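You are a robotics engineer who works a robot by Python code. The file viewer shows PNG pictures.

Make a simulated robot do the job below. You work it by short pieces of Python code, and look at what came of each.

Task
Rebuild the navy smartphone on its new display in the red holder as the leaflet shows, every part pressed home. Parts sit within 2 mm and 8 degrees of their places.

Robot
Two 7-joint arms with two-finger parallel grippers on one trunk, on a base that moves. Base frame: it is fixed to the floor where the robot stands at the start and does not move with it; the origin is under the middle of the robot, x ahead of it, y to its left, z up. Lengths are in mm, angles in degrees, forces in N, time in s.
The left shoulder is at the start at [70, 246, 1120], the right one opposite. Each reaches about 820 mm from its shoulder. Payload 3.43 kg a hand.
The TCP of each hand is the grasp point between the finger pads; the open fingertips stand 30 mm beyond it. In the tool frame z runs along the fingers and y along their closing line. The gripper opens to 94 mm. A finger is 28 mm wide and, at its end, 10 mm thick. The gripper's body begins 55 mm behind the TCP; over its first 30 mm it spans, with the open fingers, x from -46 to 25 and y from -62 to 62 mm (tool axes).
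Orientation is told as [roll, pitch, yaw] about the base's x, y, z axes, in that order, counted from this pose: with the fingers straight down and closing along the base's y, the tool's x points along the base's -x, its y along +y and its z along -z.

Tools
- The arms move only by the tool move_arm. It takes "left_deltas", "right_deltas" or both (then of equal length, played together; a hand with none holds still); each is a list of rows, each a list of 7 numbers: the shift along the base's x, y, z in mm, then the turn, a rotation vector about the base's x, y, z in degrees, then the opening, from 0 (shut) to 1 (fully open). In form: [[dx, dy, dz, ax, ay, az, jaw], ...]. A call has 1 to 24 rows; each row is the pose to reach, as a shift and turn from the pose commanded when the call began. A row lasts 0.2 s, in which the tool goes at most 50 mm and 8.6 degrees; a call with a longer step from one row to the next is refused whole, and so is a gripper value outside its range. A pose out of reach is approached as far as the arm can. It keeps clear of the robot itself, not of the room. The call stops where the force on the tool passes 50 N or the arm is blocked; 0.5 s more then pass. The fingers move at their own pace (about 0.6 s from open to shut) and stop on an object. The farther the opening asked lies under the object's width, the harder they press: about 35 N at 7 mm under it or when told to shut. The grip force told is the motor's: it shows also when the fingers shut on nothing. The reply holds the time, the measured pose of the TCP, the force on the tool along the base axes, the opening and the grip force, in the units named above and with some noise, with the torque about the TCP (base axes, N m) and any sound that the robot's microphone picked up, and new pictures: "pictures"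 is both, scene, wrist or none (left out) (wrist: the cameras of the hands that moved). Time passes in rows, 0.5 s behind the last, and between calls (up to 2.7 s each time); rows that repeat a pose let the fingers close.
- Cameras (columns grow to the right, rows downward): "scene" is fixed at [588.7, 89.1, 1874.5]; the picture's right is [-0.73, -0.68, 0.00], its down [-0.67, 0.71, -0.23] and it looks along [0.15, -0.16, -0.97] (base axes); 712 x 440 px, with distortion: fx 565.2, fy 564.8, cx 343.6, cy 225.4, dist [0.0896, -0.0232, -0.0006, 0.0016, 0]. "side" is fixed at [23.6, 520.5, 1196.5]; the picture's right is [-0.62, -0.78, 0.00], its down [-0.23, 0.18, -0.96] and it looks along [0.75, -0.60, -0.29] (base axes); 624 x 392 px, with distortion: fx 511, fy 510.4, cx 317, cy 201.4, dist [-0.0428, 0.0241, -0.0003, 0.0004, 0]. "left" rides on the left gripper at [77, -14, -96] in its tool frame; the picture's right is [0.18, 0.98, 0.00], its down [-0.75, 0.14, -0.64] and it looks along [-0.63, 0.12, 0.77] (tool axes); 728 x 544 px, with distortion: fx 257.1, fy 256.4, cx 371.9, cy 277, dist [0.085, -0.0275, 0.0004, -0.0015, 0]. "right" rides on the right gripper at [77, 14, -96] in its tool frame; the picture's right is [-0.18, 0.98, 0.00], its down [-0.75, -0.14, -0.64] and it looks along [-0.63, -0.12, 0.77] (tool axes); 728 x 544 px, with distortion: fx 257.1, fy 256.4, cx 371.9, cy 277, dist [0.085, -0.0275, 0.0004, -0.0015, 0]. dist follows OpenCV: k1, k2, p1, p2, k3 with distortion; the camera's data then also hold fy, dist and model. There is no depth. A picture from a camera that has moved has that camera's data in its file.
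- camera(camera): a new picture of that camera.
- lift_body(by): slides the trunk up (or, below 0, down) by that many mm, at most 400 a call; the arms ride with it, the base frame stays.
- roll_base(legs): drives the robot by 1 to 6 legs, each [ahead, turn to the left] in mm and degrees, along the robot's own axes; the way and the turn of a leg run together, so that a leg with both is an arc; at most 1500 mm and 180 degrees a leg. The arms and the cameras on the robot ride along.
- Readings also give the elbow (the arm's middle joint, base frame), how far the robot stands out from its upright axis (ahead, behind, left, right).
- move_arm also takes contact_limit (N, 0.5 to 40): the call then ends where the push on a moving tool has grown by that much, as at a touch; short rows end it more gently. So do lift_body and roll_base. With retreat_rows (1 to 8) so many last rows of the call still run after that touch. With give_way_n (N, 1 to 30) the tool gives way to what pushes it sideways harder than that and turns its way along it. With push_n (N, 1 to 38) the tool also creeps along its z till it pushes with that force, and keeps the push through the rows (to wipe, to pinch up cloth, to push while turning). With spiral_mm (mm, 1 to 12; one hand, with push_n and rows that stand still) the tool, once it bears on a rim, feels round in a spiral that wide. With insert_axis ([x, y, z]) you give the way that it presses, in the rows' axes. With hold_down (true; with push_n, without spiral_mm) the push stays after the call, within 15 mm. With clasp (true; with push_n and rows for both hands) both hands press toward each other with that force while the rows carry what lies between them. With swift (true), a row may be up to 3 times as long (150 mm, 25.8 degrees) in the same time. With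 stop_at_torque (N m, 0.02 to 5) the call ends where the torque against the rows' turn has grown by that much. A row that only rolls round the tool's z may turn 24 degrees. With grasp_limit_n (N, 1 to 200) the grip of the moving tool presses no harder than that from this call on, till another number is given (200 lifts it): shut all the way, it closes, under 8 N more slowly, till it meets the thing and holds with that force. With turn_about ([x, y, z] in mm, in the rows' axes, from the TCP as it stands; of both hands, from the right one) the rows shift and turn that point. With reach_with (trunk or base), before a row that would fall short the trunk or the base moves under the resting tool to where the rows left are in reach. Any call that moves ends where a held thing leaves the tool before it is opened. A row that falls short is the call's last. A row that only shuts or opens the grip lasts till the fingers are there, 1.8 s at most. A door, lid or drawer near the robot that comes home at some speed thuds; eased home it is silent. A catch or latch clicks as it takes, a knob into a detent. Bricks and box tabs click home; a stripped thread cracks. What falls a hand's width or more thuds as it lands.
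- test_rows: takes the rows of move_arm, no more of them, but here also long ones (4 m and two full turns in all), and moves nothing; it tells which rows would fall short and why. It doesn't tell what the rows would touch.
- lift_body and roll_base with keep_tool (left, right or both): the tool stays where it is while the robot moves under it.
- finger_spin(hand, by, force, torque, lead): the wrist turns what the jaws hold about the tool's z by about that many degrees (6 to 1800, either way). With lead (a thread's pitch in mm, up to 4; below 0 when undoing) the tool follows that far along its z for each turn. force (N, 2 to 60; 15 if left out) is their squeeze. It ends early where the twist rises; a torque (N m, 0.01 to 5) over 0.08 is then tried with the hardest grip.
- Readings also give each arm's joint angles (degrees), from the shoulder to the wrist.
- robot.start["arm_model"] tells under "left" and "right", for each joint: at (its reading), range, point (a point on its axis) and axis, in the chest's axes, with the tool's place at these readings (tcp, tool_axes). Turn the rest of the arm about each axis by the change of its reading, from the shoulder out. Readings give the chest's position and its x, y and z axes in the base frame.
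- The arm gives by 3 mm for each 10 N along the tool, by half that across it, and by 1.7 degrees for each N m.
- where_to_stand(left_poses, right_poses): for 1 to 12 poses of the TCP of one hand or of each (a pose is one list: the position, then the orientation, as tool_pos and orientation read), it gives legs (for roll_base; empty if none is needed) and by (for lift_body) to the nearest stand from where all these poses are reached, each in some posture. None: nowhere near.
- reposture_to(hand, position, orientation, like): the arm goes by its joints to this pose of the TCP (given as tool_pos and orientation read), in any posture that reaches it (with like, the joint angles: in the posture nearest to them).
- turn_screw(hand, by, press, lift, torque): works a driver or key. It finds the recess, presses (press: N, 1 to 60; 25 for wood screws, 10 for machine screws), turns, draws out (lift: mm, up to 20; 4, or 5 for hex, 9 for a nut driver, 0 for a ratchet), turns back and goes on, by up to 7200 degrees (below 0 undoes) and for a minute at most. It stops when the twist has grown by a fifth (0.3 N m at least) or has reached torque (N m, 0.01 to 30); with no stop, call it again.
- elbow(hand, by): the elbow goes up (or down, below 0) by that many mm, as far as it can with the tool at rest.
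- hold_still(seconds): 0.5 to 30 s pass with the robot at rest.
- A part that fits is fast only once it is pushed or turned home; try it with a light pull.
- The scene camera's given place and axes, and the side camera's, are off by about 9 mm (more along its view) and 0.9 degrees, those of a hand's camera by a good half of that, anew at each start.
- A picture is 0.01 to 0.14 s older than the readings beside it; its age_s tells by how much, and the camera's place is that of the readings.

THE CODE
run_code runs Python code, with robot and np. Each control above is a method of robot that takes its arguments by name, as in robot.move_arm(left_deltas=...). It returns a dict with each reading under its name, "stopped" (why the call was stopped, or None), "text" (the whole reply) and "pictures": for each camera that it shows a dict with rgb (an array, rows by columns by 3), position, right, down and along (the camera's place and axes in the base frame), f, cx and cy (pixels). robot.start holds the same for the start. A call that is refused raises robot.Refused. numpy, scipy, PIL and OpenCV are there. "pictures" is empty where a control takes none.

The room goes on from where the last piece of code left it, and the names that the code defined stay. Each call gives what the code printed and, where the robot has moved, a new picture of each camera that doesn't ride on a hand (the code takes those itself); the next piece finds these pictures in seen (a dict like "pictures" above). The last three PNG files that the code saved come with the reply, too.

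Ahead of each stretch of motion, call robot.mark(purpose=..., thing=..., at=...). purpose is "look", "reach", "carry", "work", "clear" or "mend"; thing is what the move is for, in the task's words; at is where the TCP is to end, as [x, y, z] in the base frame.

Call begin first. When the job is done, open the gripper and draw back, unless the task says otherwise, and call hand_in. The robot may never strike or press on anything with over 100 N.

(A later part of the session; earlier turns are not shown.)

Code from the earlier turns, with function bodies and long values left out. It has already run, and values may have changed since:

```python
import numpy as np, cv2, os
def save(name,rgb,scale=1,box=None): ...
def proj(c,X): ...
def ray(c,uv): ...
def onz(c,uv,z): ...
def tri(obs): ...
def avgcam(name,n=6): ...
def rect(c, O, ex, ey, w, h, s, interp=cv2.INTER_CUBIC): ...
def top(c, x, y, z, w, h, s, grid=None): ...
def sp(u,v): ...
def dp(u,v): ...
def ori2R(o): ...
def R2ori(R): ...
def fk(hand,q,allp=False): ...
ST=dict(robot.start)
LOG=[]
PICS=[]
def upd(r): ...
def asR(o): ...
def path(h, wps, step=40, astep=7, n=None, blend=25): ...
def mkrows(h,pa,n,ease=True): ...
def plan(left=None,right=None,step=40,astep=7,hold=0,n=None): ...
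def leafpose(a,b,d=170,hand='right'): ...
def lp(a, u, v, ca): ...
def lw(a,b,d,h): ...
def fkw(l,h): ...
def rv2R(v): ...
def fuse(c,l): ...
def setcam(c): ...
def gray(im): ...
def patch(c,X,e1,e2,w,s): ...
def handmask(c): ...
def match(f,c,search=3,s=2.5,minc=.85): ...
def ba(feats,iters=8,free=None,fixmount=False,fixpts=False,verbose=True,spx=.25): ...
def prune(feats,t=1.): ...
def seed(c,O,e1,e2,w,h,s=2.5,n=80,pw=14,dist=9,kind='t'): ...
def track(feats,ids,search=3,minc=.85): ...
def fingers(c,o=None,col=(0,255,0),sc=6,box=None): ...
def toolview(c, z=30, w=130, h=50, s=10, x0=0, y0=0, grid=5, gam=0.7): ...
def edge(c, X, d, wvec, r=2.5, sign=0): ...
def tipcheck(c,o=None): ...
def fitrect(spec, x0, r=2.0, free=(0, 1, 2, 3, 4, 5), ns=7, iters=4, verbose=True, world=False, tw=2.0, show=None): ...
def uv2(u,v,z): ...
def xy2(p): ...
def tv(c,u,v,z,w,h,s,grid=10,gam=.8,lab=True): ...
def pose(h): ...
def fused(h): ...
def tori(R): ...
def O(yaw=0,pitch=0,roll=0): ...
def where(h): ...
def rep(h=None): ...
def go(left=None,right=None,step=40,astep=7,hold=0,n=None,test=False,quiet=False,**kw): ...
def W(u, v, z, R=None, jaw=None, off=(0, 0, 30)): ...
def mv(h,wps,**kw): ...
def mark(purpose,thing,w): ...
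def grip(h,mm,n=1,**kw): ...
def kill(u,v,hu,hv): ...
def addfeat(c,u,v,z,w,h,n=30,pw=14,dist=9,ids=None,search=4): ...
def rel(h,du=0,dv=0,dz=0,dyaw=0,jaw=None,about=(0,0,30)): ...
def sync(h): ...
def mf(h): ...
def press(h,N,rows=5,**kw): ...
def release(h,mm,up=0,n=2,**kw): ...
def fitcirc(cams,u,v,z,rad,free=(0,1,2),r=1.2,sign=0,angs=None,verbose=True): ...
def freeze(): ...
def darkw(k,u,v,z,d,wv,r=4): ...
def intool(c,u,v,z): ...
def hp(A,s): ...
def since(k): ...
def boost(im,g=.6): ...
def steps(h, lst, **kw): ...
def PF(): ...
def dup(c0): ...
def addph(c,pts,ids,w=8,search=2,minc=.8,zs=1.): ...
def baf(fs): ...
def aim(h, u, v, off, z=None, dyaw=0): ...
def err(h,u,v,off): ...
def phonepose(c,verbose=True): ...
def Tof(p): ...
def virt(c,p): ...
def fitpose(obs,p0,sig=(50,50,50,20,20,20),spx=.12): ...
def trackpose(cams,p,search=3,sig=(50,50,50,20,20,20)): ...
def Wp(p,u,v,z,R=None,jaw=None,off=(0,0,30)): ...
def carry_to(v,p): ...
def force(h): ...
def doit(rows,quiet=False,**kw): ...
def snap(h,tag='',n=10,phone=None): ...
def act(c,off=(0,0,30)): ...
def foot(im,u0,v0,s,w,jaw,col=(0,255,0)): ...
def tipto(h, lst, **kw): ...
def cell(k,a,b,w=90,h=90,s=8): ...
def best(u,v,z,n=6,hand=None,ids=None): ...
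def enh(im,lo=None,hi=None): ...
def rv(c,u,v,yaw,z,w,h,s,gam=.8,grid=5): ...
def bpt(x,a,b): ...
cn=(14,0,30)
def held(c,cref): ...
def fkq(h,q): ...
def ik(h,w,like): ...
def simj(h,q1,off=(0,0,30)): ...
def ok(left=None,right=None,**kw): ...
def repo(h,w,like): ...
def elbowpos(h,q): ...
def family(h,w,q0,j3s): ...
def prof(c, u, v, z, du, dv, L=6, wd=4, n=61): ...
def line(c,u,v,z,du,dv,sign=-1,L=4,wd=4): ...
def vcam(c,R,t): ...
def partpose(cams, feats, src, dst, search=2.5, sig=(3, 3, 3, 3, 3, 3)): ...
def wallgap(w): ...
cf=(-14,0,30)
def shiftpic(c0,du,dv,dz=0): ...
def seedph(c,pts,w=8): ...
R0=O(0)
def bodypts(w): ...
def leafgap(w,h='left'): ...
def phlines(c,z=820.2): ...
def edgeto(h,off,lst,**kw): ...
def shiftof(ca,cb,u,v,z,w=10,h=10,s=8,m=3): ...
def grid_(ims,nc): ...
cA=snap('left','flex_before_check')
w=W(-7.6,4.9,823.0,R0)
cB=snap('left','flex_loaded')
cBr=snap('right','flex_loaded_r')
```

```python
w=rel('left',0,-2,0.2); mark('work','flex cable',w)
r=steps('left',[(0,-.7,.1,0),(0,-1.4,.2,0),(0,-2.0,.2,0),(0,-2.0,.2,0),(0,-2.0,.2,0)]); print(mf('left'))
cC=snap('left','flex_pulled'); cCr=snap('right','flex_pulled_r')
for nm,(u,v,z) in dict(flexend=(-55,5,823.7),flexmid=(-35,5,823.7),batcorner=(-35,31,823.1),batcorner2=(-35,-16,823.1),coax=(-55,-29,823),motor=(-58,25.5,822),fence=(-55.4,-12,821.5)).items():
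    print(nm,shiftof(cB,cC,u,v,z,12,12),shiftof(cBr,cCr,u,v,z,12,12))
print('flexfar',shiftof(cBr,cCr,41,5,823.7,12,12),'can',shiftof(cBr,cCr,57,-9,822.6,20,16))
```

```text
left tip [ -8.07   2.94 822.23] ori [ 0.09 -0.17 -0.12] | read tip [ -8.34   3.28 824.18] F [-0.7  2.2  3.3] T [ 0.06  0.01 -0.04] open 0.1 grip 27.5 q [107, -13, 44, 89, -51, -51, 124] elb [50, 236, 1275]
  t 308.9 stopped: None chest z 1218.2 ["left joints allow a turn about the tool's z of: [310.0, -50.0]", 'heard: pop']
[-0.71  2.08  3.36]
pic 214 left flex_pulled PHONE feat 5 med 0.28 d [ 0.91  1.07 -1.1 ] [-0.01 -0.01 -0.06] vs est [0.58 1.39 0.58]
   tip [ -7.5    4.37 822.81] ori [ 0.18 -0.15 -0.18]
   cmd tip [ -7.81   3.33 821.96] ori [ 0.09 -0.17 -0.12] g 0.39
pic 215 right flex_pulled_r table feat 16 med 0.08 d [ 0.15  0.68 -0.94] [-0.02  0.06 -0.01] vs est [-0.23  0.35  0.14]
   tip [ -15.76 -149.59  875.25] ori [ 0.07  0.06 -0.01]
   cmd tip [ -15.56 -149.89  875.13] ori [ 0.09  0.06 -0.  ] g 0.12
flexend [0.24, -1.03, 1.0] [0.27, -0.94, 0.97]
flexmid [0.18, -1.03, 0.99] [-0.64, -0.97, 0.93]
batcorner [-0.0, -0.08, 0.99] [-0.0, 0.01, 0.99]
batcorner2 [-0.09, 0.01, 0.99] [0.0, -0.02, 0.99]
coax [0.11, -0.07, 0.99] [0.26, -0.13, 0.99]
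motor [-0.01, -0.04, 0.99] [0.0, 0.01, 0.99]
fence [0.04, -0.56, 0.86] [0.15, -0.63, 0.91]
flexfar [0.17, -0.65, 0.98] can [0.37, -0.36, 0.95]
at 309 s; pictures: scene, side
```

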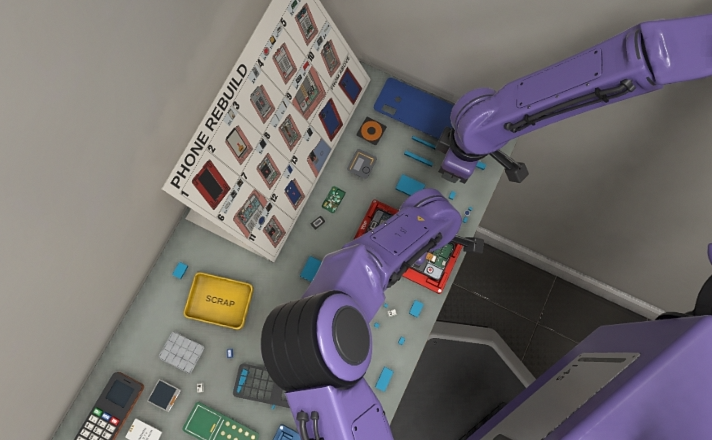

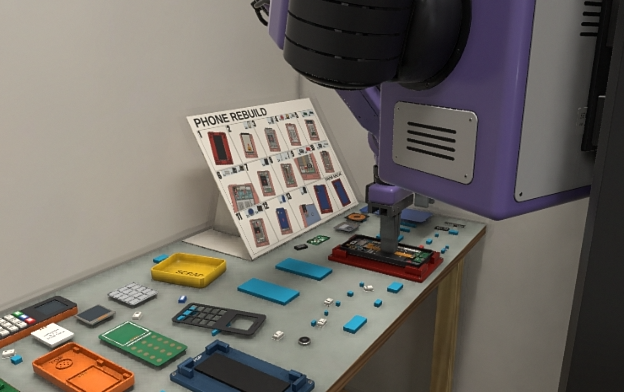

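```python
pts=dict(flexend=(-55,5,823.7,12,12),flexfar=(41,5,823.7,14,10),can=(57,-9,822.6,26,18),sfence=(57,-28,821.5,12,12),gold=(57.2,26.1,825.8,14,14),silver=(42,25.7,825.5,12,12),tab=(38,-11,823,14,14),coaxfar=(39,-29,823,10,12),coaxnear=(-55,-29,823,10,10),ear=(72,-7,822,18,10),fcam=(72,12,823,10,10),battop=(12,-16,823.1,10,10),batbot=(-35,-16,823.1,10,10),batbotL=(-35,31,823.1,10,10),motor=(-58,25.5,822,14,14),usb=(-75,4.3,822.7,12,10),subdots=(-66,-18,820,22,8),rimTR=(77,-34,826.6,14,14),rimBR=(-77,-34,826.6,14,14))
print([(c['id'],c['hand'],c['tag']) for c in PICS[196:]])
ids=[c['id'] for c in PICS[194:] if c['hand']=='right']; print(ids)
for nm,(u,v,z,w_,h_) in pts.items():
    print('%-9s'%nm,' '.join('%s'%shiftof(PICS[213],PICS[k],u,v,z,w_,h_) for k in ids if k!=213))
save('a.png',grid_([tv(213,45,0,823,84,76,9),tv(215,45,0,823,84,76,9)],2))
save('b.png',grid_([tv(212,-50,0,823,84,66,9),tv(214,-50,0,823,84,66,9)],2))
```

```text
[(196, 'left', 'flex drawn'), (197, 'left', 'over flex 2'), (198, 'left', 'around flex'), (199, 'left', 'flex gripped'), (200, 'left', 'flex over phone'), (201, 'right', 'side look'), (202, 'left', 'flex low'), (203, 'right', 'side look'), (204, 'left', 'flex centred'), (205, 'left', 'flex released'), (206, 'right', 'side look'), (207, 'left', 'flex pressed'), (208, 'right', 'side look'), (209, 'left', 'flex check'), (210, 'right', 'side look'), (211, 'left', 'flex_before_check'), (212, 'left', 'flex_loaded'), (213, 'right', 'flex_loaded_r'), (214, 'left', 'flex_pulled'), (215, 'right', 'flex_pulled_r')]
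[194, 201, 203, 206, 208, 210, 213, 215]
flexend   [-0.91, -2.26, 0.3] [-0.96, -2.31, 0.18] [-0.08, 1.08, 0.96] [0.43, 1.37, 0.97] [-0.03, -0.29, 0.98] [0.07, 0.29, 0.99] [0.27, -0.94, 0.97]
flexfar   [-2.63, -2.54, 0.7] [-2.82, -3.0, 0.18] [0.39, 0.58, 0.98] [1.07, 1.11, 0.97] [-0.21, -0.21, 0.99] [0.12, 0.17, 0.99] [0.19, -0.69, 0.98]
can       [-0.22, 0.25, 0.81] [0.11, -0.17, 0.97] [0.21, 0.11, 0.98] [0.14, -0.06, 0.98] [-0.2, -0.23, 0.98] [0.09, 0.01, 0.98] [0.35, -0.44, 0.96]
sfence    [-0.22, -0.02, 0.71] [0.19, -0.05, 0.8] [0.37, 0.15, 0.72] [0.21, -0.01, 0.8] [-0.14, -0.3, 0.76] [0.06, 0.0, 0.8] [0.18, -0.59, 0.73]
gold      [0.18, 0.06, 0.93] [0.1, 0.02, 0.98] [0.21, 0.21, 0.99] [0.11, 0.04, 0.98] [-0.2, -0.27, 0.98] [0.11, 0.06, 0.98] [0.18, -0.52, 0.98]
silver    [0.12, 0.09, 0.96] [0.14, 0.09, 0.97] [0.18, 0.24, 0.98] [0.12, 0.09, 0.98] [-0.2, -0.28, 0.98] [0.1, 0.1, 0.98] [0.17, -0.6, 0.96]
tab       [-0.12, 0.01, 0.97] [-0.19, -0.18, 0.95] [-0.11, 0.08, 0.97] [-0.2, -0.0, 0.97] [-0.2, -0.36, 0.99] [0.06, 0.03, 0.99] [0.04, -0.07, 0.97]
coaxfar   [0.28, 0.07, 0.88] [0.11, 0.12, 0.98] [0.22, 0.25, 0.99] [0.13, 0.14, 0.98] [-0.26, -0.3, 0.99] [0.09, 0.11, 0.99] [0.26, -0.53, 0.99]
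coaxnear  [0.04, 0.29, 0.99] [0.03, 0.26, 0.99] [0.07, 0.4, 0.99] [0.01, 0.31, 0.99] [-0.11, -0.17, 0.98] [0.04, 0.29, 0.99] [0.29, -0.14, 0.99]
ear       [0.16, -0.0, 0.98] [0.13, -0.07, 0.98] [0.19, 0.13, 0.99] [0.12, 0.01, 0.98] [-0.2, -0.24, 0.99] [0.14, 0.07, 0.99] [0.03, 0.04, 0.99]
fcam      [-0.11, -0.01, 0.98] [0.13, -0.05, 1.0] [0.16, 0.18, 1.0] [0.08, 0.02, 0.99] [-0.16, -0.26, 0.99] [0.18, 0.15, 0.99] [0.03, 0.02, 1.0]
battop    [-0.07, -0.09, 0.96] [0.08, -0.13, 0.97] [0.12, 0.1, 0.98] [0.09, -0.04, 0.97] [-0.26, -0.33, 0.97] [0.06, 0.03, 0.98] [0.02, -0.04, 0.98]
batbot    [0.03, -0.01, 0.99] [0.03, -0.06, 0.92] [0.05, 0.15, 0.83] [0.02, -0.04, 0.76] [-0.1, -0.33, 0.98] [0.05, 0.11, 0.99] [-0.01, -0.02, 0.99]
batbotL   [0.06, 0.01, 0.99] [0.02, 0.03, 0.98] [0.02, 0.3, 0.91] [-0.01, 0.06, 0.87] [-0.09, -0.31, 0.99] [0.06, 0.17, 0.99] [-0.0, 0.01, 0.99]
motor     [0.04, 0.04, 0.98] [-0.01, 0.08, 0.89] [0.08, 0.34, 0.99] [0.05, 0.09, 0.98] [-0.08, -0.33, 0.98] [0.05, 0.21, 0.99] [0.01, 0.01, 0.99]
usb       [-0.03, -0.09, 0.99] [-0.03, -0.03, 0.98] [0.02, 0.22, 0.99] [-0.05, 0.05, 0.98] [-0.09, -0.4, 0.98] [0.03, 0.18, 1.0] [0.22, -0.47, 0.98]
subdots   [0.01, -0.09, 0.99] [-0.01, -0.12, 0.97] [0.01, 0.17, 0.98] [-0.02, -0.02, 0.97] [-0.07, -0.38, 0.97] [0.04, 0.14, 1.0] [0.17, -0.55, 0.98]
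rimTR     [0.16, 0.17, 0.95] [0.03, -0.21, 0.99] [0.16, 0.06, 0.99] [0.04, -0.16, 0.99] [-0.15, -0.17, 1.0] [-0.01, -0.15, 1.0] [-0.04, -0.18, 1.0]
rimBR     [0.02, -0.04, 1.0] [0.03, -0.08, 1.0] [0.02, 0.15, 1.0] [-0.0, -0.03, 1.0] [-0.03, -0.39, 1.0] [0.02, 0.09, 1.0] [0.07, -0.1, 1.0]
at 309 s; pictures: a.png, b.png
```

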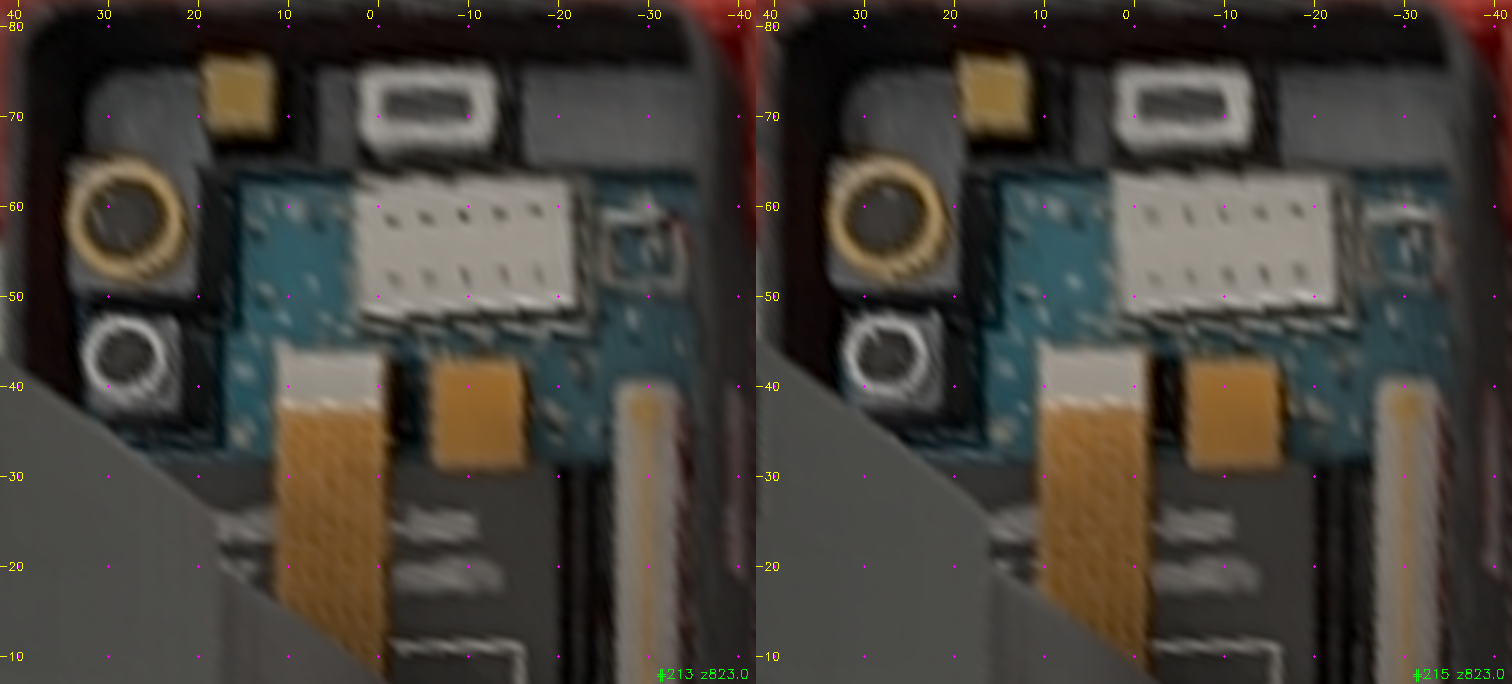

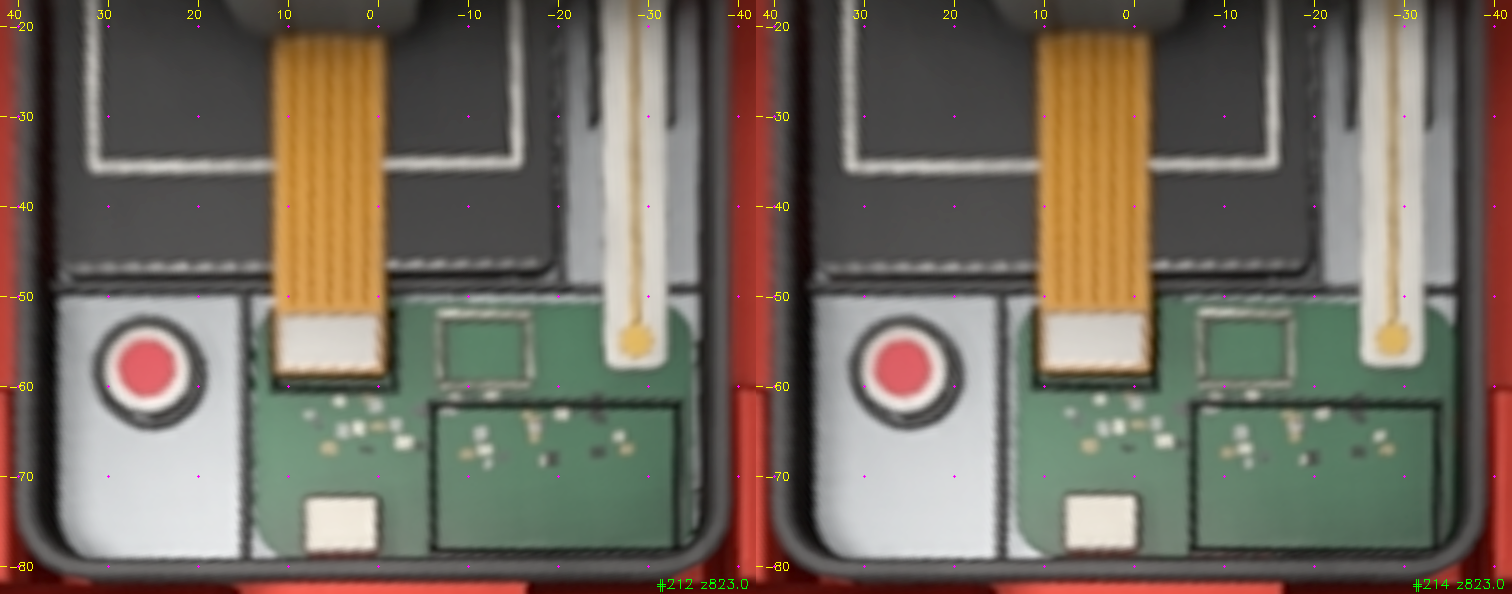

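```python
w=rel('left',0,1,6); mark('mend','main board and flex cable',w)
r=steps('left',[(0,1.0,0.1,0),(0,1.2,1.6,0),(0,1.2,7,0)])
cD=snap('left','flex_lifted'); cDr=snap('right','flex_lifted_r')
for nm,(u,v,z,w_,h_) in pts.items():
    print('%-9s'%nm,shiftof(PICS[213],cDr,u,v,z,w_,h_),shiftof(PICS[215],cDr,u,v,z,w_,h_), shiftof(PICS[214],cD,u,v,z,w_,h_) if u<-20 else '')
```

```text
left tip [ -7.98   4.3  828.91] ori [ 0.09 -0.17 -0.11] | read tip [ -8.69   3.34 828.71] F [ 0.4 -0.7  0.6] T [ 0.02 -0.03  0.02] open 0.1 grip 27.3 q [108, -13, 45, 90, -51, -51, 124] elb [48, 237, 1283]
  t 310.0 stopped: None chest z 1218.2 ["left joints allow a turn about the tool's z of: [310.0, -50.0]"]
pic 216 left flex_lifted PHONE feat 5 med 0.24 d [ 1.19  0.93 -1.07] [-0.01 -0.01 -0.05] vs est [ 0.34 -0.2  -1.3 ]
   tip [ -7.62   4.09 827.61] ori [ 0.07 -0.2  -0.16]
   cmd tip [ -7.74   4.16 828.03] ori [ 0.08 -0.18 -0.13] g 0.68
pic 217 right flex_lifted_r table feat 17 med 0.07 d [ 0.56  0.23 -0.58] [-0.03  0.04 -0.02] vs est [ 0.02 -0.05  0.05]
   tip [ -15.56 -149.93  875.18] ori [ 0.1   0.1  -0.02]
   cmd tip [ -15.56 -149.89  875.14] ori [ 0.09  0.07 -0.01] g 0.11
flexend   [0.37, -0.6, 0.98] [0.04, 0.36, 0.98] [-0.03, 0.03, 1.0]
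flexfar   [0.33, -0.35, 0.99] [0.21, 0.33, 0.99] 
can       [0.33, -0.23, 0.98] [0.04, 0.11, 0.97] 
sfence    [0.27, -0.62, 0.54] [0.13, -0.01, 0.79] 
gold      [0.22, -0.36, 0.98] [0.03, 0.16, 0.98] 
silver    [0.22, -0.34, 0.97] [0.07, 0.26, 0.97] 
tab       [0.15, 0.04, 0.97] [0.11, 0.14, 0.99] 
coaxfar   [0.38, -0.28, 0.98] [0.1, 0.26, 0.99] 
coaxnear  [0.29, 0.23, 0.99] [0.02, 0.37, 0.99] [-0.02, -0.01, 0.99]
ear       [0.2, 0.16, 0.99] [0.17, 0.13, 0.99] 
fcam      [0.24, 0.19, 0.99] [0.19, 0.19, 0.99] 
battop    [0.13, 0.11, 0.98] [0.09, 0.17, 0.97] 
batbot    [0.1, 0.18, 0.99] [0.1, 0.2, 0.98] [0.02, -0.01, 0.99]
batbotL   [0.13, 0.25, 0.99] [0.13, 0.24, 0.99] [-0.09, -0.03, 0.99]
motor     [0.1, 0.31, 0.99] [0.09, 0.3, 0.99] [-0.01, 0.01, 0.99]
usb       [0.27, -0.17, 0.98] [-0.0, 0.34, 0.98] [-0.06, -0.02, 1.0]
subdots   [0.19, -0.26, 0.97] [0.04, 0.28, 0.97] [-0.03, -0.0, 0.99]
rimTR     [0.04, -0.19, 1.0] [0.1, 0.04, 1.0] 
rimBR     [0.1, 0.13, 1.0] [0.02, 0.23, 1.0] [0.02, -0.07, 0.99]
at 310 s; pictures: scene, side
```

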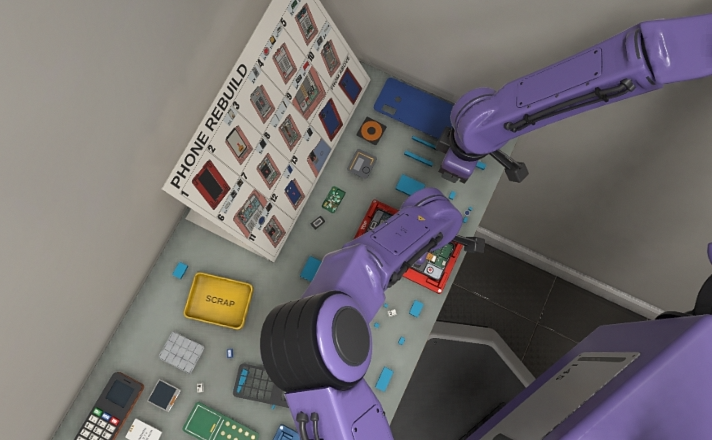

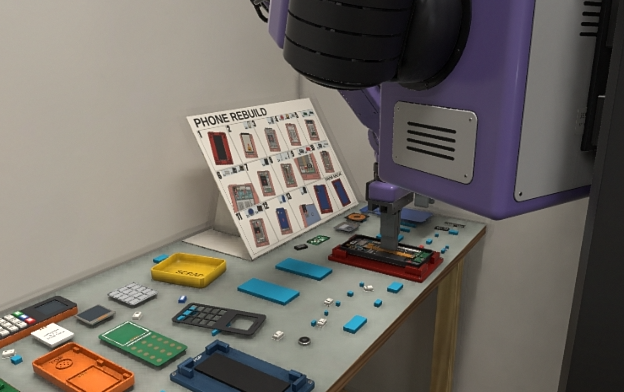

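```python
Rp=O(0,8)
w1=W(30,-4,830,Rp,0,cf); w2=W(57,-10.5,827,Rp,0,cf); w3=W(57,-10.5,823.2,Rp,0,cf)
print(xy2(w3[0]+Rp@np.array(cn,float)),xy2(w3[0]+Rp@np.array(cf,float)))
mark('mend','main board',w3)
if ok(left=[w1,w2,w3]):
    go(left=[w1,w2,w3],step=25)
    c=snap('left','over can'); print(act(c,cf))
```

```text
[ 29.27 -10.5  827.1 ] [ 57.  -10.5 823.2]
left tip [ 43.12 -10.4  825.16] ori [ 0.03  8.01 -0.02] | read tip [ 43.    -9.59 825.23] F [ 0.1 -0.1  0.4] T [-0.02 -0.   -0.01] open 0.1 grip 27.3 q [97, -5, 49, 76, -43, -61, 108] elb [82, 262, 1236]
  t 311.4 stopped: None chest z 1220.4 ["left joints allow a turn about the tool's z of: [300.0, -80.0]"]
pic 218 left over can PHONE feat 3 med 0.37 d [0.32 0.1  0.52] [0.   0.01 0.42] vs est [0.25 0.4  0.66]
   tip [ 43.36  -9.94 825.82] ori [0.2  8.03 0.22]
   cmd tip [ 43.24 -10.18 825.5 ] ori [0.08 8.02 0.05] g 0.51
[ 57.22  -9.88 823.86]
at 311 s; pictures: scene, side
```

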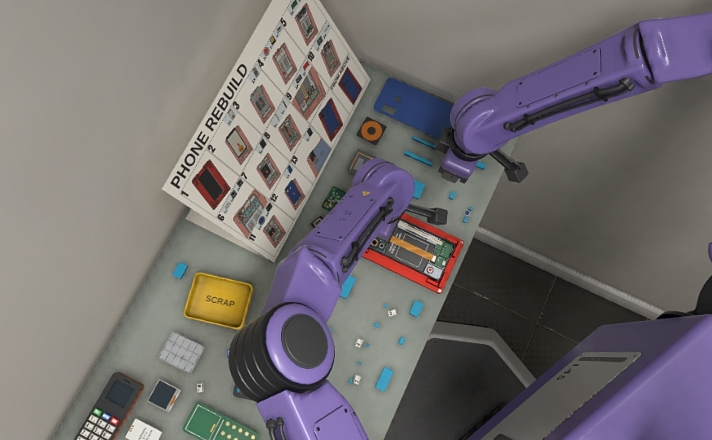

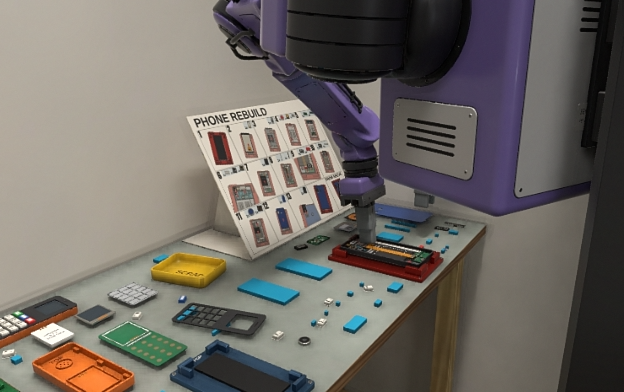

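```python
w=rel('left',0,0,-6.4); mark('mend','main board',w)
r=steps('left',[(0,0,-1.6,0),(0,0,-2.8,0),(0,0,-4,0),(0,0,-5.2,0),(0,0,-6.4,0),(0,0,-6.4,0),(0,0,-6.4,0)]); print(mf('left'))
cE=snap('left','can pressed'); print(act(cE,cf)); cEr=snap('right','can pressed r')
```

```text
left tip [ 43.2  -10.21 819.07] ori [0.08 8.02 0.05] | read tip [ 42.8  -10.39 822.31] F [0.  2.  9.8] T [ 0.08 -0.1   0.01] open 0.1 grip 27.1 q [97, -6, 49, 75, -43, -61, 107] elb [81, 258, 1233]
  t 312.9 stopped: None chest z 1219.5 ["left joints allow a turn about the tool's z of: [290.0, -80.0]"]
[0.15 1.24 8.9 ]
pic 219 left can pressed table feat 11 med 0.11 d [-0.96 -0.76  0.42] [-0.02 -0.01  0.05] vs est [-1.55 -1.16  3.72]
   tip [ 41.78 -11.4  822.76] ori [-0.01  7.74 -0.08]
   cmd tip [ 42.51 -10.77 819.04] ori [0.08 8.02 0.05] g 0.37
[ 55.66 -11.42 820.88]
pic 220 right can pressed r table feat 6 med 0.07 d [-0.42 -0.69  0.18] [-0.02  0.   -0.01] vs est [-0.64  0.47  0.13]
   tip [ -16.16 -149.43  875.27] ori [ 0.08 -0.01  0.02]
   cmd tip [ -15.61 -149.85  875.15] ori [0.09 0.05 0.  ] g 0.10
at 313 s; pictures: scene, side
```

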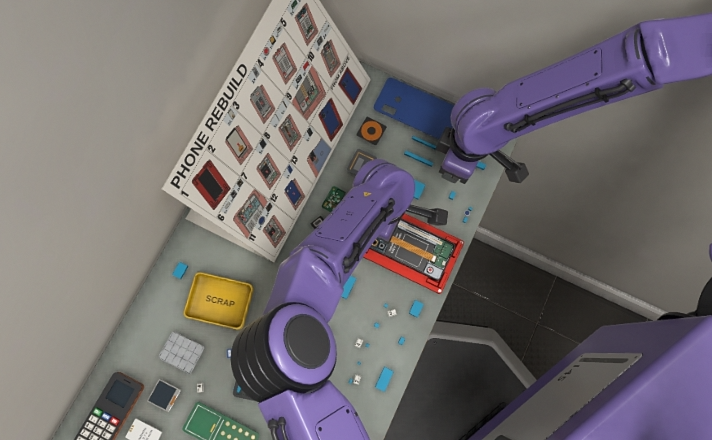

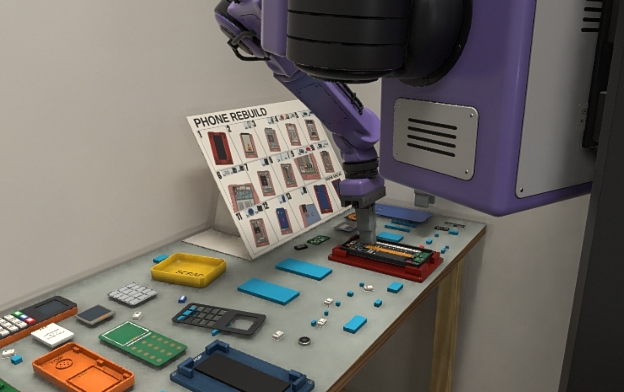

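```python
for i0 in (20,115,127,134,143,152,162,173):
    for i in range(i0-2,i0+2):
        l=LOG[i]
        for h in ('left','right'):
            F=l[h+'_contact_force']
            if abs(F[2])>1.2: print(i,'*' if i==i0 else ' ',h,l['time_s'],(xy2(np.array(l[h+'_tool_pos']))-[0,0,30]).round(2),l[h+'_orientation'],F,l.get(h+'_mean force'),l[h+'_opening'])
save('a.png',cEr['rgb'],5,(480,10,728,300))
save('b.png',cE['rgb'],2)
```

```text
19   left 35.1 [  0.57   0.5  817.5 ] [0.1, 0.0, 18.0] [-0.2, 1.3, 2.8] [0.4, -0.43, 1.64] 77.3
20 * left 36.5 [  1.43   0.22 816.3 ] [0.2, 0.0, 18.0] [0.3, 0.8, 18.7] [0.58, 1.2, 14.5] 77.3
115 * left 202.9 [ 46.67  -1.93 820.3 ] [0.0, -0.1, -71.8] [-4.5, 0.9, 17.0] [-4.49, 1.16, 17.31] 0.0
127 * left 225.9 [ 56.37  -8.34 820.8 ] [0.1, 0.1, -72.5] [-0.3, 1.5, 5.3] [-0.5, 1.71, 4.98] 0.0
128   right 227.0 [  19.45 -148.48  878.8 ] [0.2, 0.1, 18.2] [0.0, 0.4, -1.3] None 67.7
133   left 239.2 [ 41.59  20.   821.7 ] [0.0, 0.1, -72.0] [0.2, -0.2, 2.3] None 9.1
134 * left 240.4 [ 41.18  19.72 820.6 ] [0.2, 0.1, -71.7] [1.6, -0.6, 5.7] [0.8, 0.72, 5.22] 9.1
141   right 252.4 [  19.58 -148.42  878.8 ] [0.2, 0.1, 18.2] [0.7, 0.8, -1.3] None 67.7
143 * left 255.0 [ 58.16  35.13 827.7 ] [0.1, 9.5, -71.9] [1.8, -0.2, 5.4] [0.78, 0.15, 4.73] 0.0
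152 * right 270.5 [ -5.56   8.16 822.2 ] [-0.2, 0.0, 18.1] [-1.6, -0.9, 11.0] [-0.7, -0.6, 9.48] 0.4
160   right 281.7 [ -8.52 -23.99 825.  ] [-7.9, 0.3, 18.2] [0.1, 0.4, 1.5] [0.14, 0.6, 0.35] 8.4
162 * right 284.5 [ -8.95 -26.27 821.2 ] [12.6, -0.2, 17.8] [0.1, 0.1, 3.9] [0.8, -0.5, 4.15] 0.0
173 * left 304.6 [ -9.29   3.49 823.5 ] [0.0, -0.2, 17.9] [-0.9, -0.6, 8.1] [-0.3, 0.52, 7.84] 0.1
at 313 s; pictures: a.png, b.png
```

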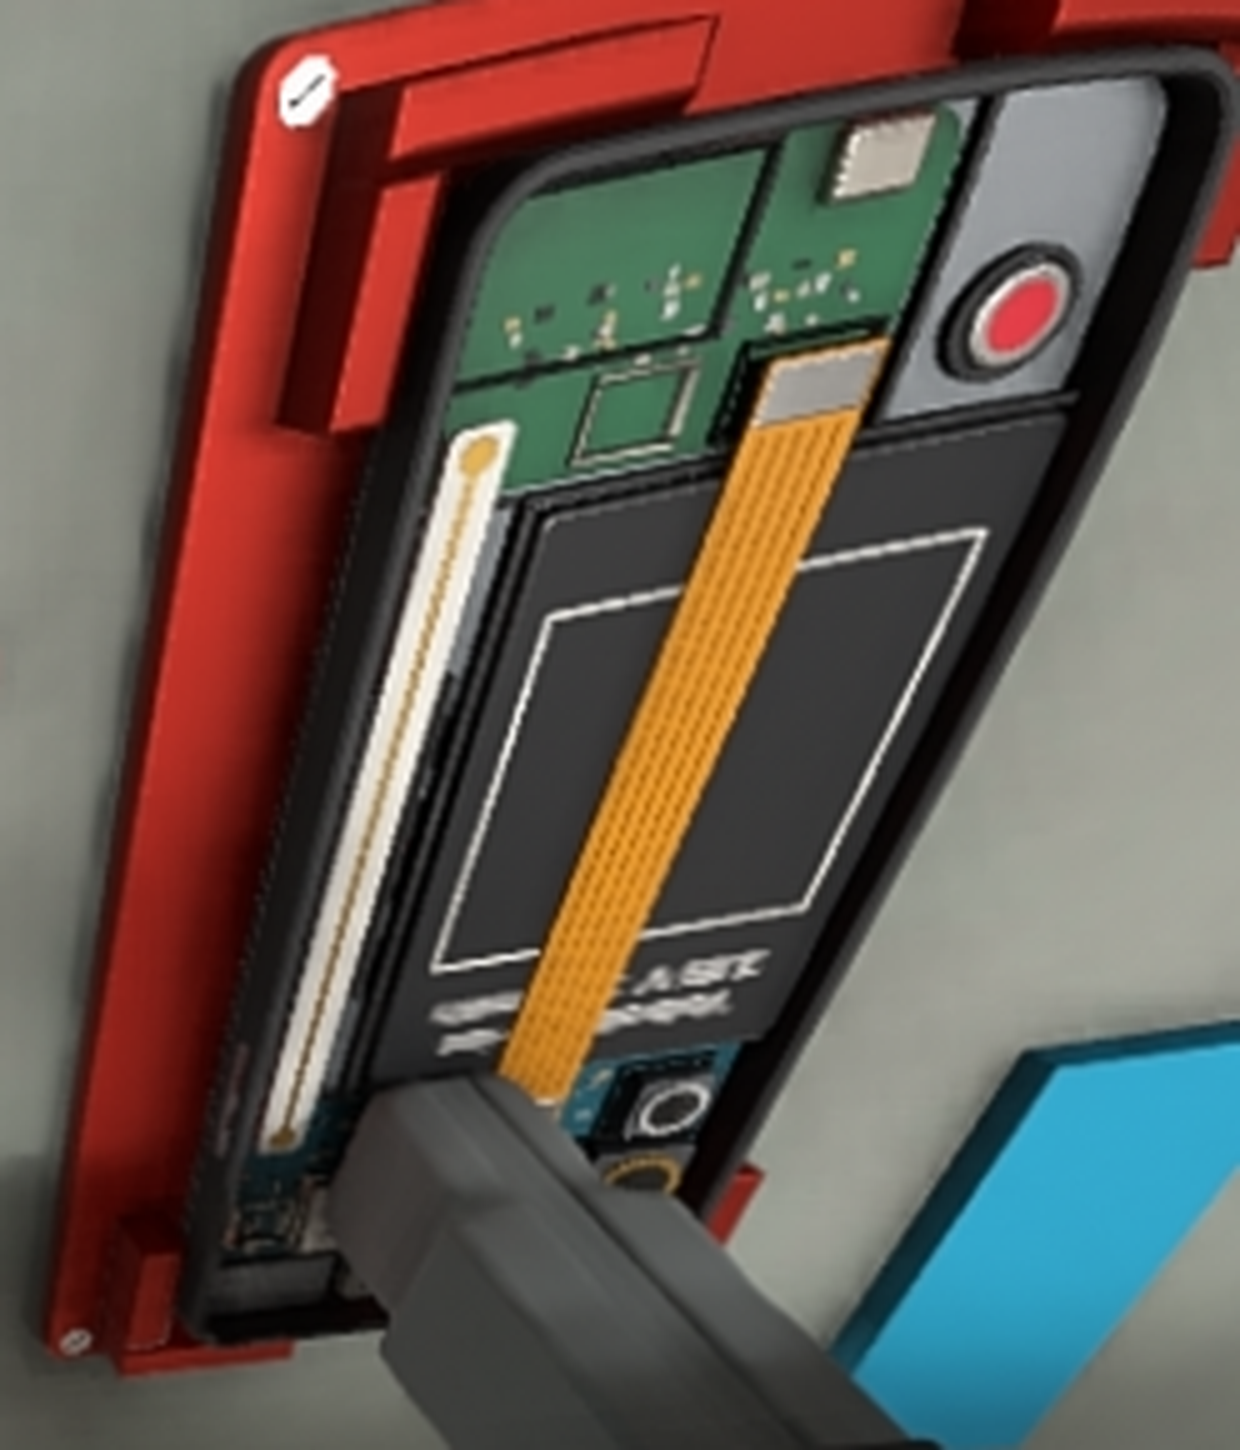

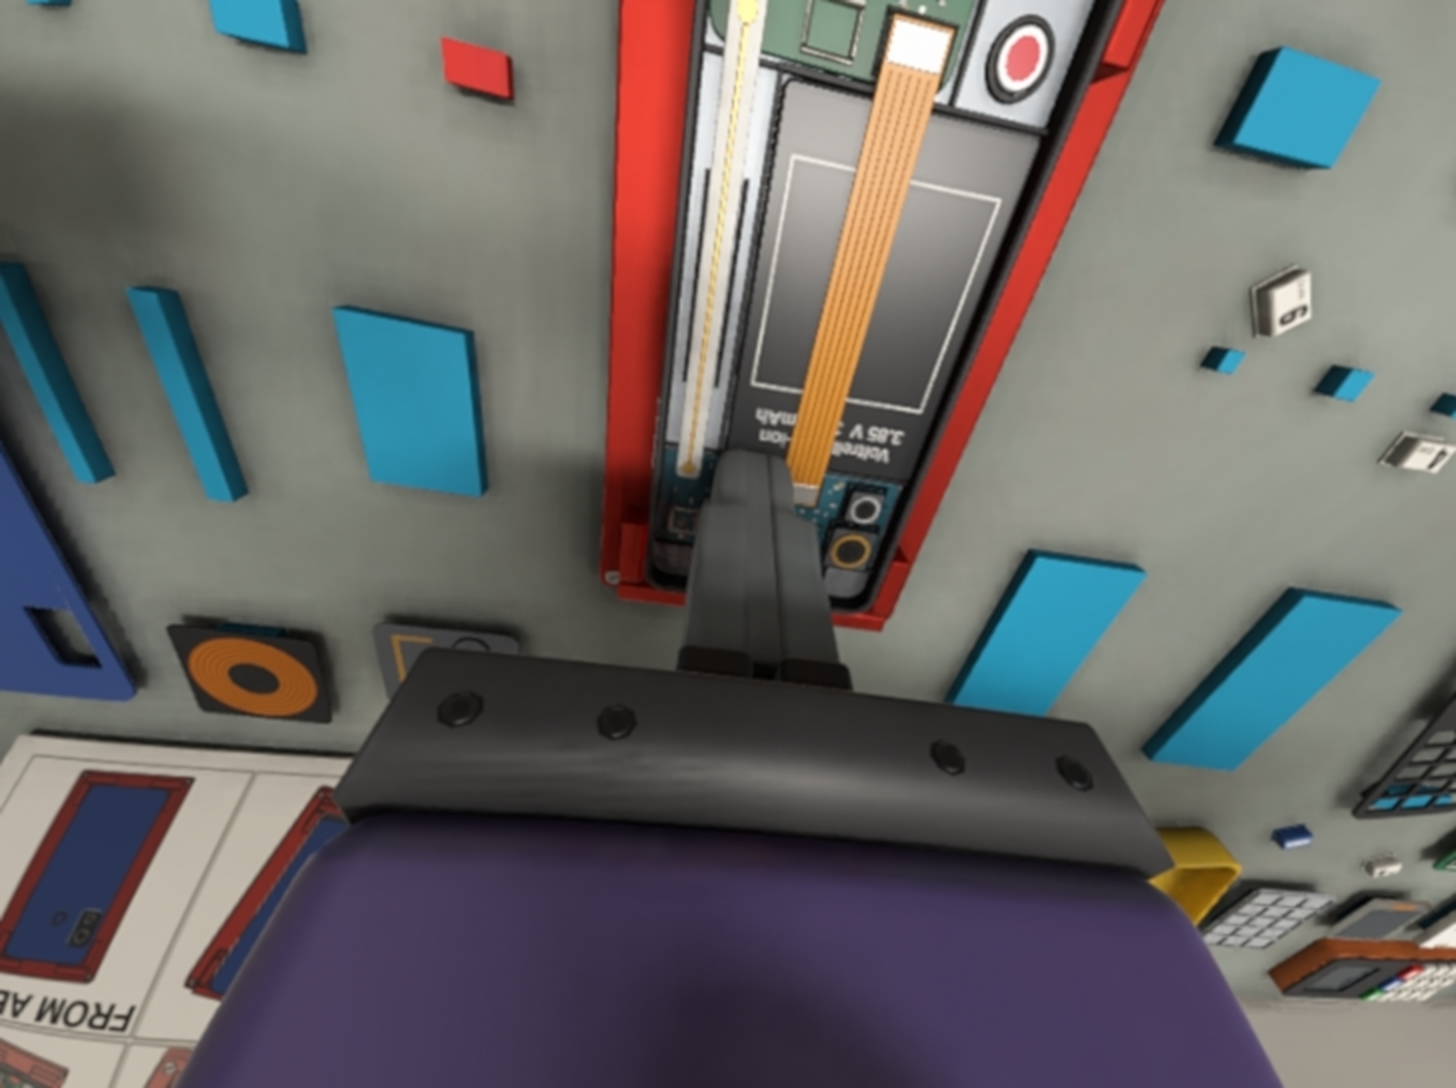

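```python
w=rel('left',0,0,-4); mark('mend','main board',w)
r=steps('left',[(0,0.1,-1.3,0),(0,0.2,-2.6,0),(0,0.3,-3.9,0),(0,0.3,-3.9,0),(0,0.3,-3.9,0),(0,0.3,-3.9,0)]); print(mf('left'))
```

```text
left tip [ 42.45 -10.61 815.33] ori [0.08 8.02 0.05] | read tip [ 42.88 -11.3  822.71] F [ 0.4  1.  17. ] T [ 0.04 -0.12 -0.01] open 0.1 grip 27.4 q [97, -6, 49, 75, -43, -60, 107] elb [80, 265, 1234]
  t 314.2 stopped: None chest z 1220.1 ["left joints allow a turn about the tool's z of: [290.0, -80.0]"]
[-0.01  1.15 16.93]
at 314 s; pictures: scene, side
```

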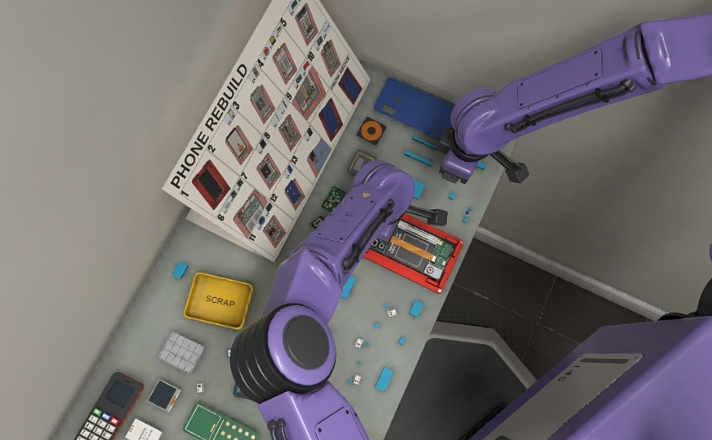

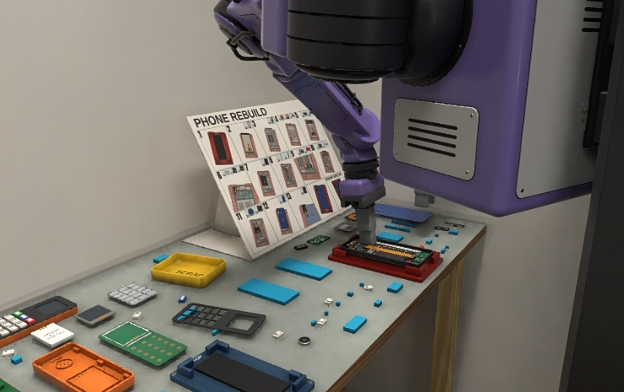

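```python
w=rel('left',0,2.6,5.6); mark('mend','main board',w)
r=steps('left',[(0,0.2,2.8,0),(0,0.5,5.6,0),(0,1.2,5.6,0),(0,1.9,5.6,0),(0,2.6,5.6,0),(0,2.6,5.6,0),(0,2.6,5.6,0)]); print(mf('left'))
cF=snap('left','can slid'); cFr=snap('right','can slid r')
for nm,(u,v,z,w_,h_) in pts.items():
    if nm in('can','flexfar','tab','ear','fcam'): continue
    print('%-9s'%nm,shiftof(PICS[213],cEr,u,v,z,w_,h_),shiftof(PICS[213],cFr,u,v,z,w_,h_), '| left',shiftof(cE,cF,u,v,z,w_,h_))
```

```text
left tip [ 42.49  -8.12 821.06] ori [0.08 8.02 0.05] | read tip [ 42.94  -9.12 823.55] F [ 1.2 -2.   4.8] T [-0.07 -0.05 -0.02] open 0.1 grip 27.7 q [97, -5, 49, 76, -43, -60, 107] elb [79, 265, 1237]
  t 315.7 stopped: None chest z 1220.3 ["left joints allow a turn about the tool's z of: [300.0, -90.0]"]
[ 0.17 -1.84  4.24]
pic 221 left can slid table feat 11 med 0.09 d [-1.24 -0.57 -0.07] [-0.03 -0.03  0.08] vs est [-0.73 -1.41  2.19]
   tip [ 41.73  -9.78 823.25] ori [-0.44  8.07 -0.1 ]
   cmd tip [ 42.19  -8.42 821.15] ori [0.08 8.02 0.05] g 0.28
pic 222 right can slid r table feat 6 med 0.10 d [-0.79 -0.42 -0.02] [-0.01  0.01 -0.02] vs est [-0.34 -0.26  0.  ]
   tip [ -15.92 -150.09  875.15] ori [ 0.12 -0.01  0.04]
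   cmd tip [ -15.63 -149.86  875.15] ori [0.1  0.03 0.01] g 0.09
flexend   [0.3, -0.61, 0.98] [0.07, 0.46, 0.97] | left [-0.06, 0.94, 0.99]
sfence    [0.58, -1.24, 0.51] [0.0, 0.54, 0.68] | left [0.23, 1.21, 0.84]
gold      [-0.66, -0.77, 0.46] [-0.49, 0.8, 0.38] | left [0.03, 1.22, 0.96]
silver    [-0.01, -0.83, 0.96] [-0.17, 0.67, 0.97] | left [0.0, 1.25, 0.99]
coaxfar   [-0.1, -0.77, 0.79] [0.09, 0.01, 0.81] | left [0.26, 0.5, 1.0]
coaxnear  [0.13, -0.05, 0.98] [0.1, 0.5, 0.99] | left [-0.1, 0.43, 1.0]
battop    [-0.15, -0.08, 0.94] [-0.21, -0.07, 0.97] | left [0.07, -0.01, 0.99]
batbot    [-0.07, -0.06, 0.98] [-0.21, -0.02, 0.99] | left [-0.02, -0.11, 0.98]
batbotL   [-0.06, -0.02, 0.99] [-0.25, 0.01, 1.0] | left [0.01, -0.09, 1.0]
motor     [-0.08, -0.01, 0.98] [-0.25, -0.04, 0.99] | left [-0.0, -0.09, 0.99]
usb       [0.17, -0.53, 0.98] [-0.02, -0.01, 0.98] | left [3.0, 3.0, 1.0]
subdots   [0.11, -0.57, 0.97] [-0.01, 0.02, 0.97] | left [3.0, 3.0, 1.0]
rimTR     [0.05, 0.09, 0.92] [-0.04, 0.11, 0.94] | left [0.12, -0.02, 0.99]
rimBR     [-0.02, -0.11, 1.0] [-0.08, -0.12, 0.99] | left [3.0, 3.0, 1.0]
at 316 s; pictures: scene, side
```

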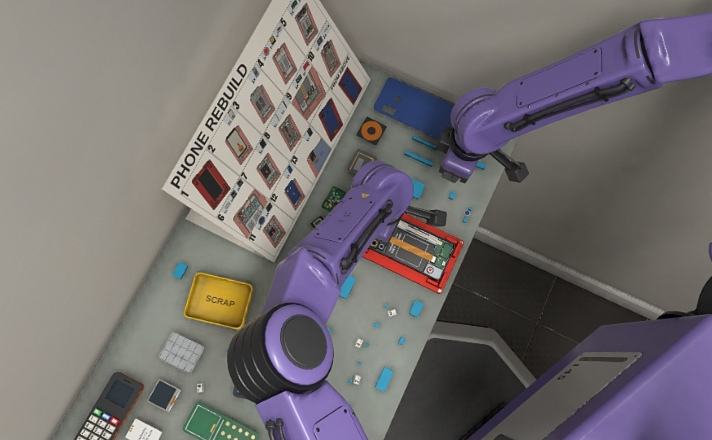

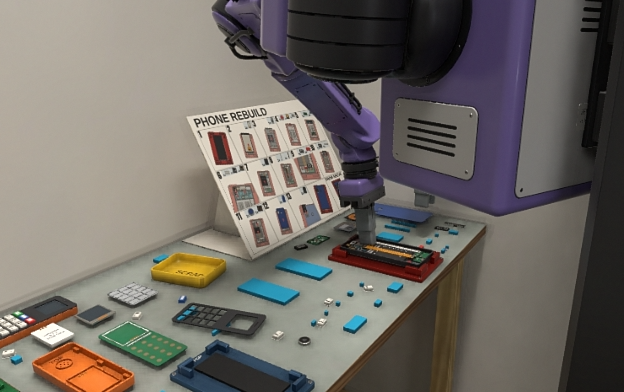

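```python
print([(c['id'],c['hand'][0],c['tag']) for c in PICS[130:196]])
```

```text
[(130, 'l', 'main board pressed'), (131, 'l', 'after main board'), (132, 'r', 'side look'), (133, 'l', 'over can'), (134, 'l', 'around can'), (135, 'l', 'can gripped'), (136, 'l', 'can over fence'), (137, 'r', 'side look'), (138, 'l', 'can low'), (139, 'r', 'side look'), (140, 'l', 'can released'), (141, 'r', 'side look'), (142, 'l', 'can squared'), (143, 'r', 'side look'), (144, 'l', 'can centred'), (145, 'r', 'side look'), (146, 'l', 'can released 2'), (147, 'r', 'side look'), (148, 'l', 'can pressed'), (149, 'l', 'after can'), (150, 'l', 'over silver camera'), (151, 'l', 'around silver'), (152, 'l', 'silver gripped'), (153, 'l', 'silver over socket'), (154, 'l', 'silver low'), (155, 'l', 'silver pressed'), (156, 'l', 'after silver'), (157, 'r', 'side look'), (158, 'l', 'over gold camera'), (159, 'l', 'around gold'), (160, 'l', 'gold gripped'), (161, 'l', 'gold over socket'), (162, 'r', 'side look'), (163, 'l', 'gold low'), (164, 'r', 'side look'), (165, 'l', 'gold centred'), (166, 'l', 'gold released'), (167, 'r', 'side look'), (168, 'l', 'gold pressed'), (169, 'l', 'after gold'), (170, 'r', 'battery look'), (171, 'r', 'over battery'), (172, 'l', 'left look'), (173, 'r', 'around battery'), (174, 'r', 'battery gripped'), (175, 'r', 'battery over bay'), (176, 'l', 'left look'), (177, 'r', 'battery over bay'), (178, 'r', 'battery over bay'), (179, 'r', 'battery over bay'), (180, 'r', 'battery low'), (181, 'r', 'battery released'), (182, 'l', 'left look'), (183, 'r', 'battery pressed'), (184, 'r', 'after battery'), (185, 'r', 'over coax'), (186, 'l', 'over flex'), (187, 'r', 'around coax'), (188, 'r', 'coax gripped'), (189, 'r', 'coax over channel'), (190, 'r', 'coax low'), (191, 'r', 'coax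 centred'), (192, 'r', 'coax released'), (193, 'r', 'coax pressed'), (194, 'r', 'wait2'), (195, 'l', 'on flex')]
at 316 s; pictures: none, as the robot has not moved
```

```python
save('a.png',grid_([tv(k,48,0,820.6,80,44,10) for k in (131,149,169,170)],2))
print(best(48,0,821,12))
def crop(c,u,v,z,hw,hh,s):
    c=PICS[c] if isinstance(c,(int,np.integer)) else c
    x,y=proj(c,uv2(u,v,z))[0]; M=np.array([[s,0,-s*(x-hw)],[0,s,-s*(y-hh)]],float)
    im=cv2.warpAffine(c['rgb'],M,(int(2*hw*s),int(2*hh*s)),flags=cv2.INTER_CUBIC); im=(255*(im/255.)**.75).astype(np.uint8); cv2.putText(im,'#%d'%c['id'],(4,14),0,.5,(0,255,0),1); return im
save('b.png',grid_([crop(k,38,-11,823,30,25,9) for k in (176,182,184,194,201,217)],3))
save('c.png',grid_([cell(9,-75,17,80,84,9),cell(8,5,17,80,84,9)],2))
```

```text
[(144, 138, 'left', [363, 216], 'can low'), (144, 140, 'left', [363, 216], 'can released'), (144, 142, 'left', [363, 214], 'can squared'), (144, 144, 'left', [363, 216], 'can centred'), (144, 146, 'left', [365, 215], 'can released 2'), (146, 53, 'left', [350, 216], 'front camera centred'), (146, 54, 'left', [350, 216], 'front camera pressed'), (146, 59, 'left', [351, 215], 'front camera regrip'), (147, 52, 'left', [351, 217], 'front camera down'), (147, 60, 'left', [351, 215], 'front camera pull'), (147, 62, 'left', [351, 215], 'front camera pressed 3'), (147, 76, 'left', [355, 218], 'around tipped camera')]
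at 316 s; pictures: a.png, b.png, c.png
```

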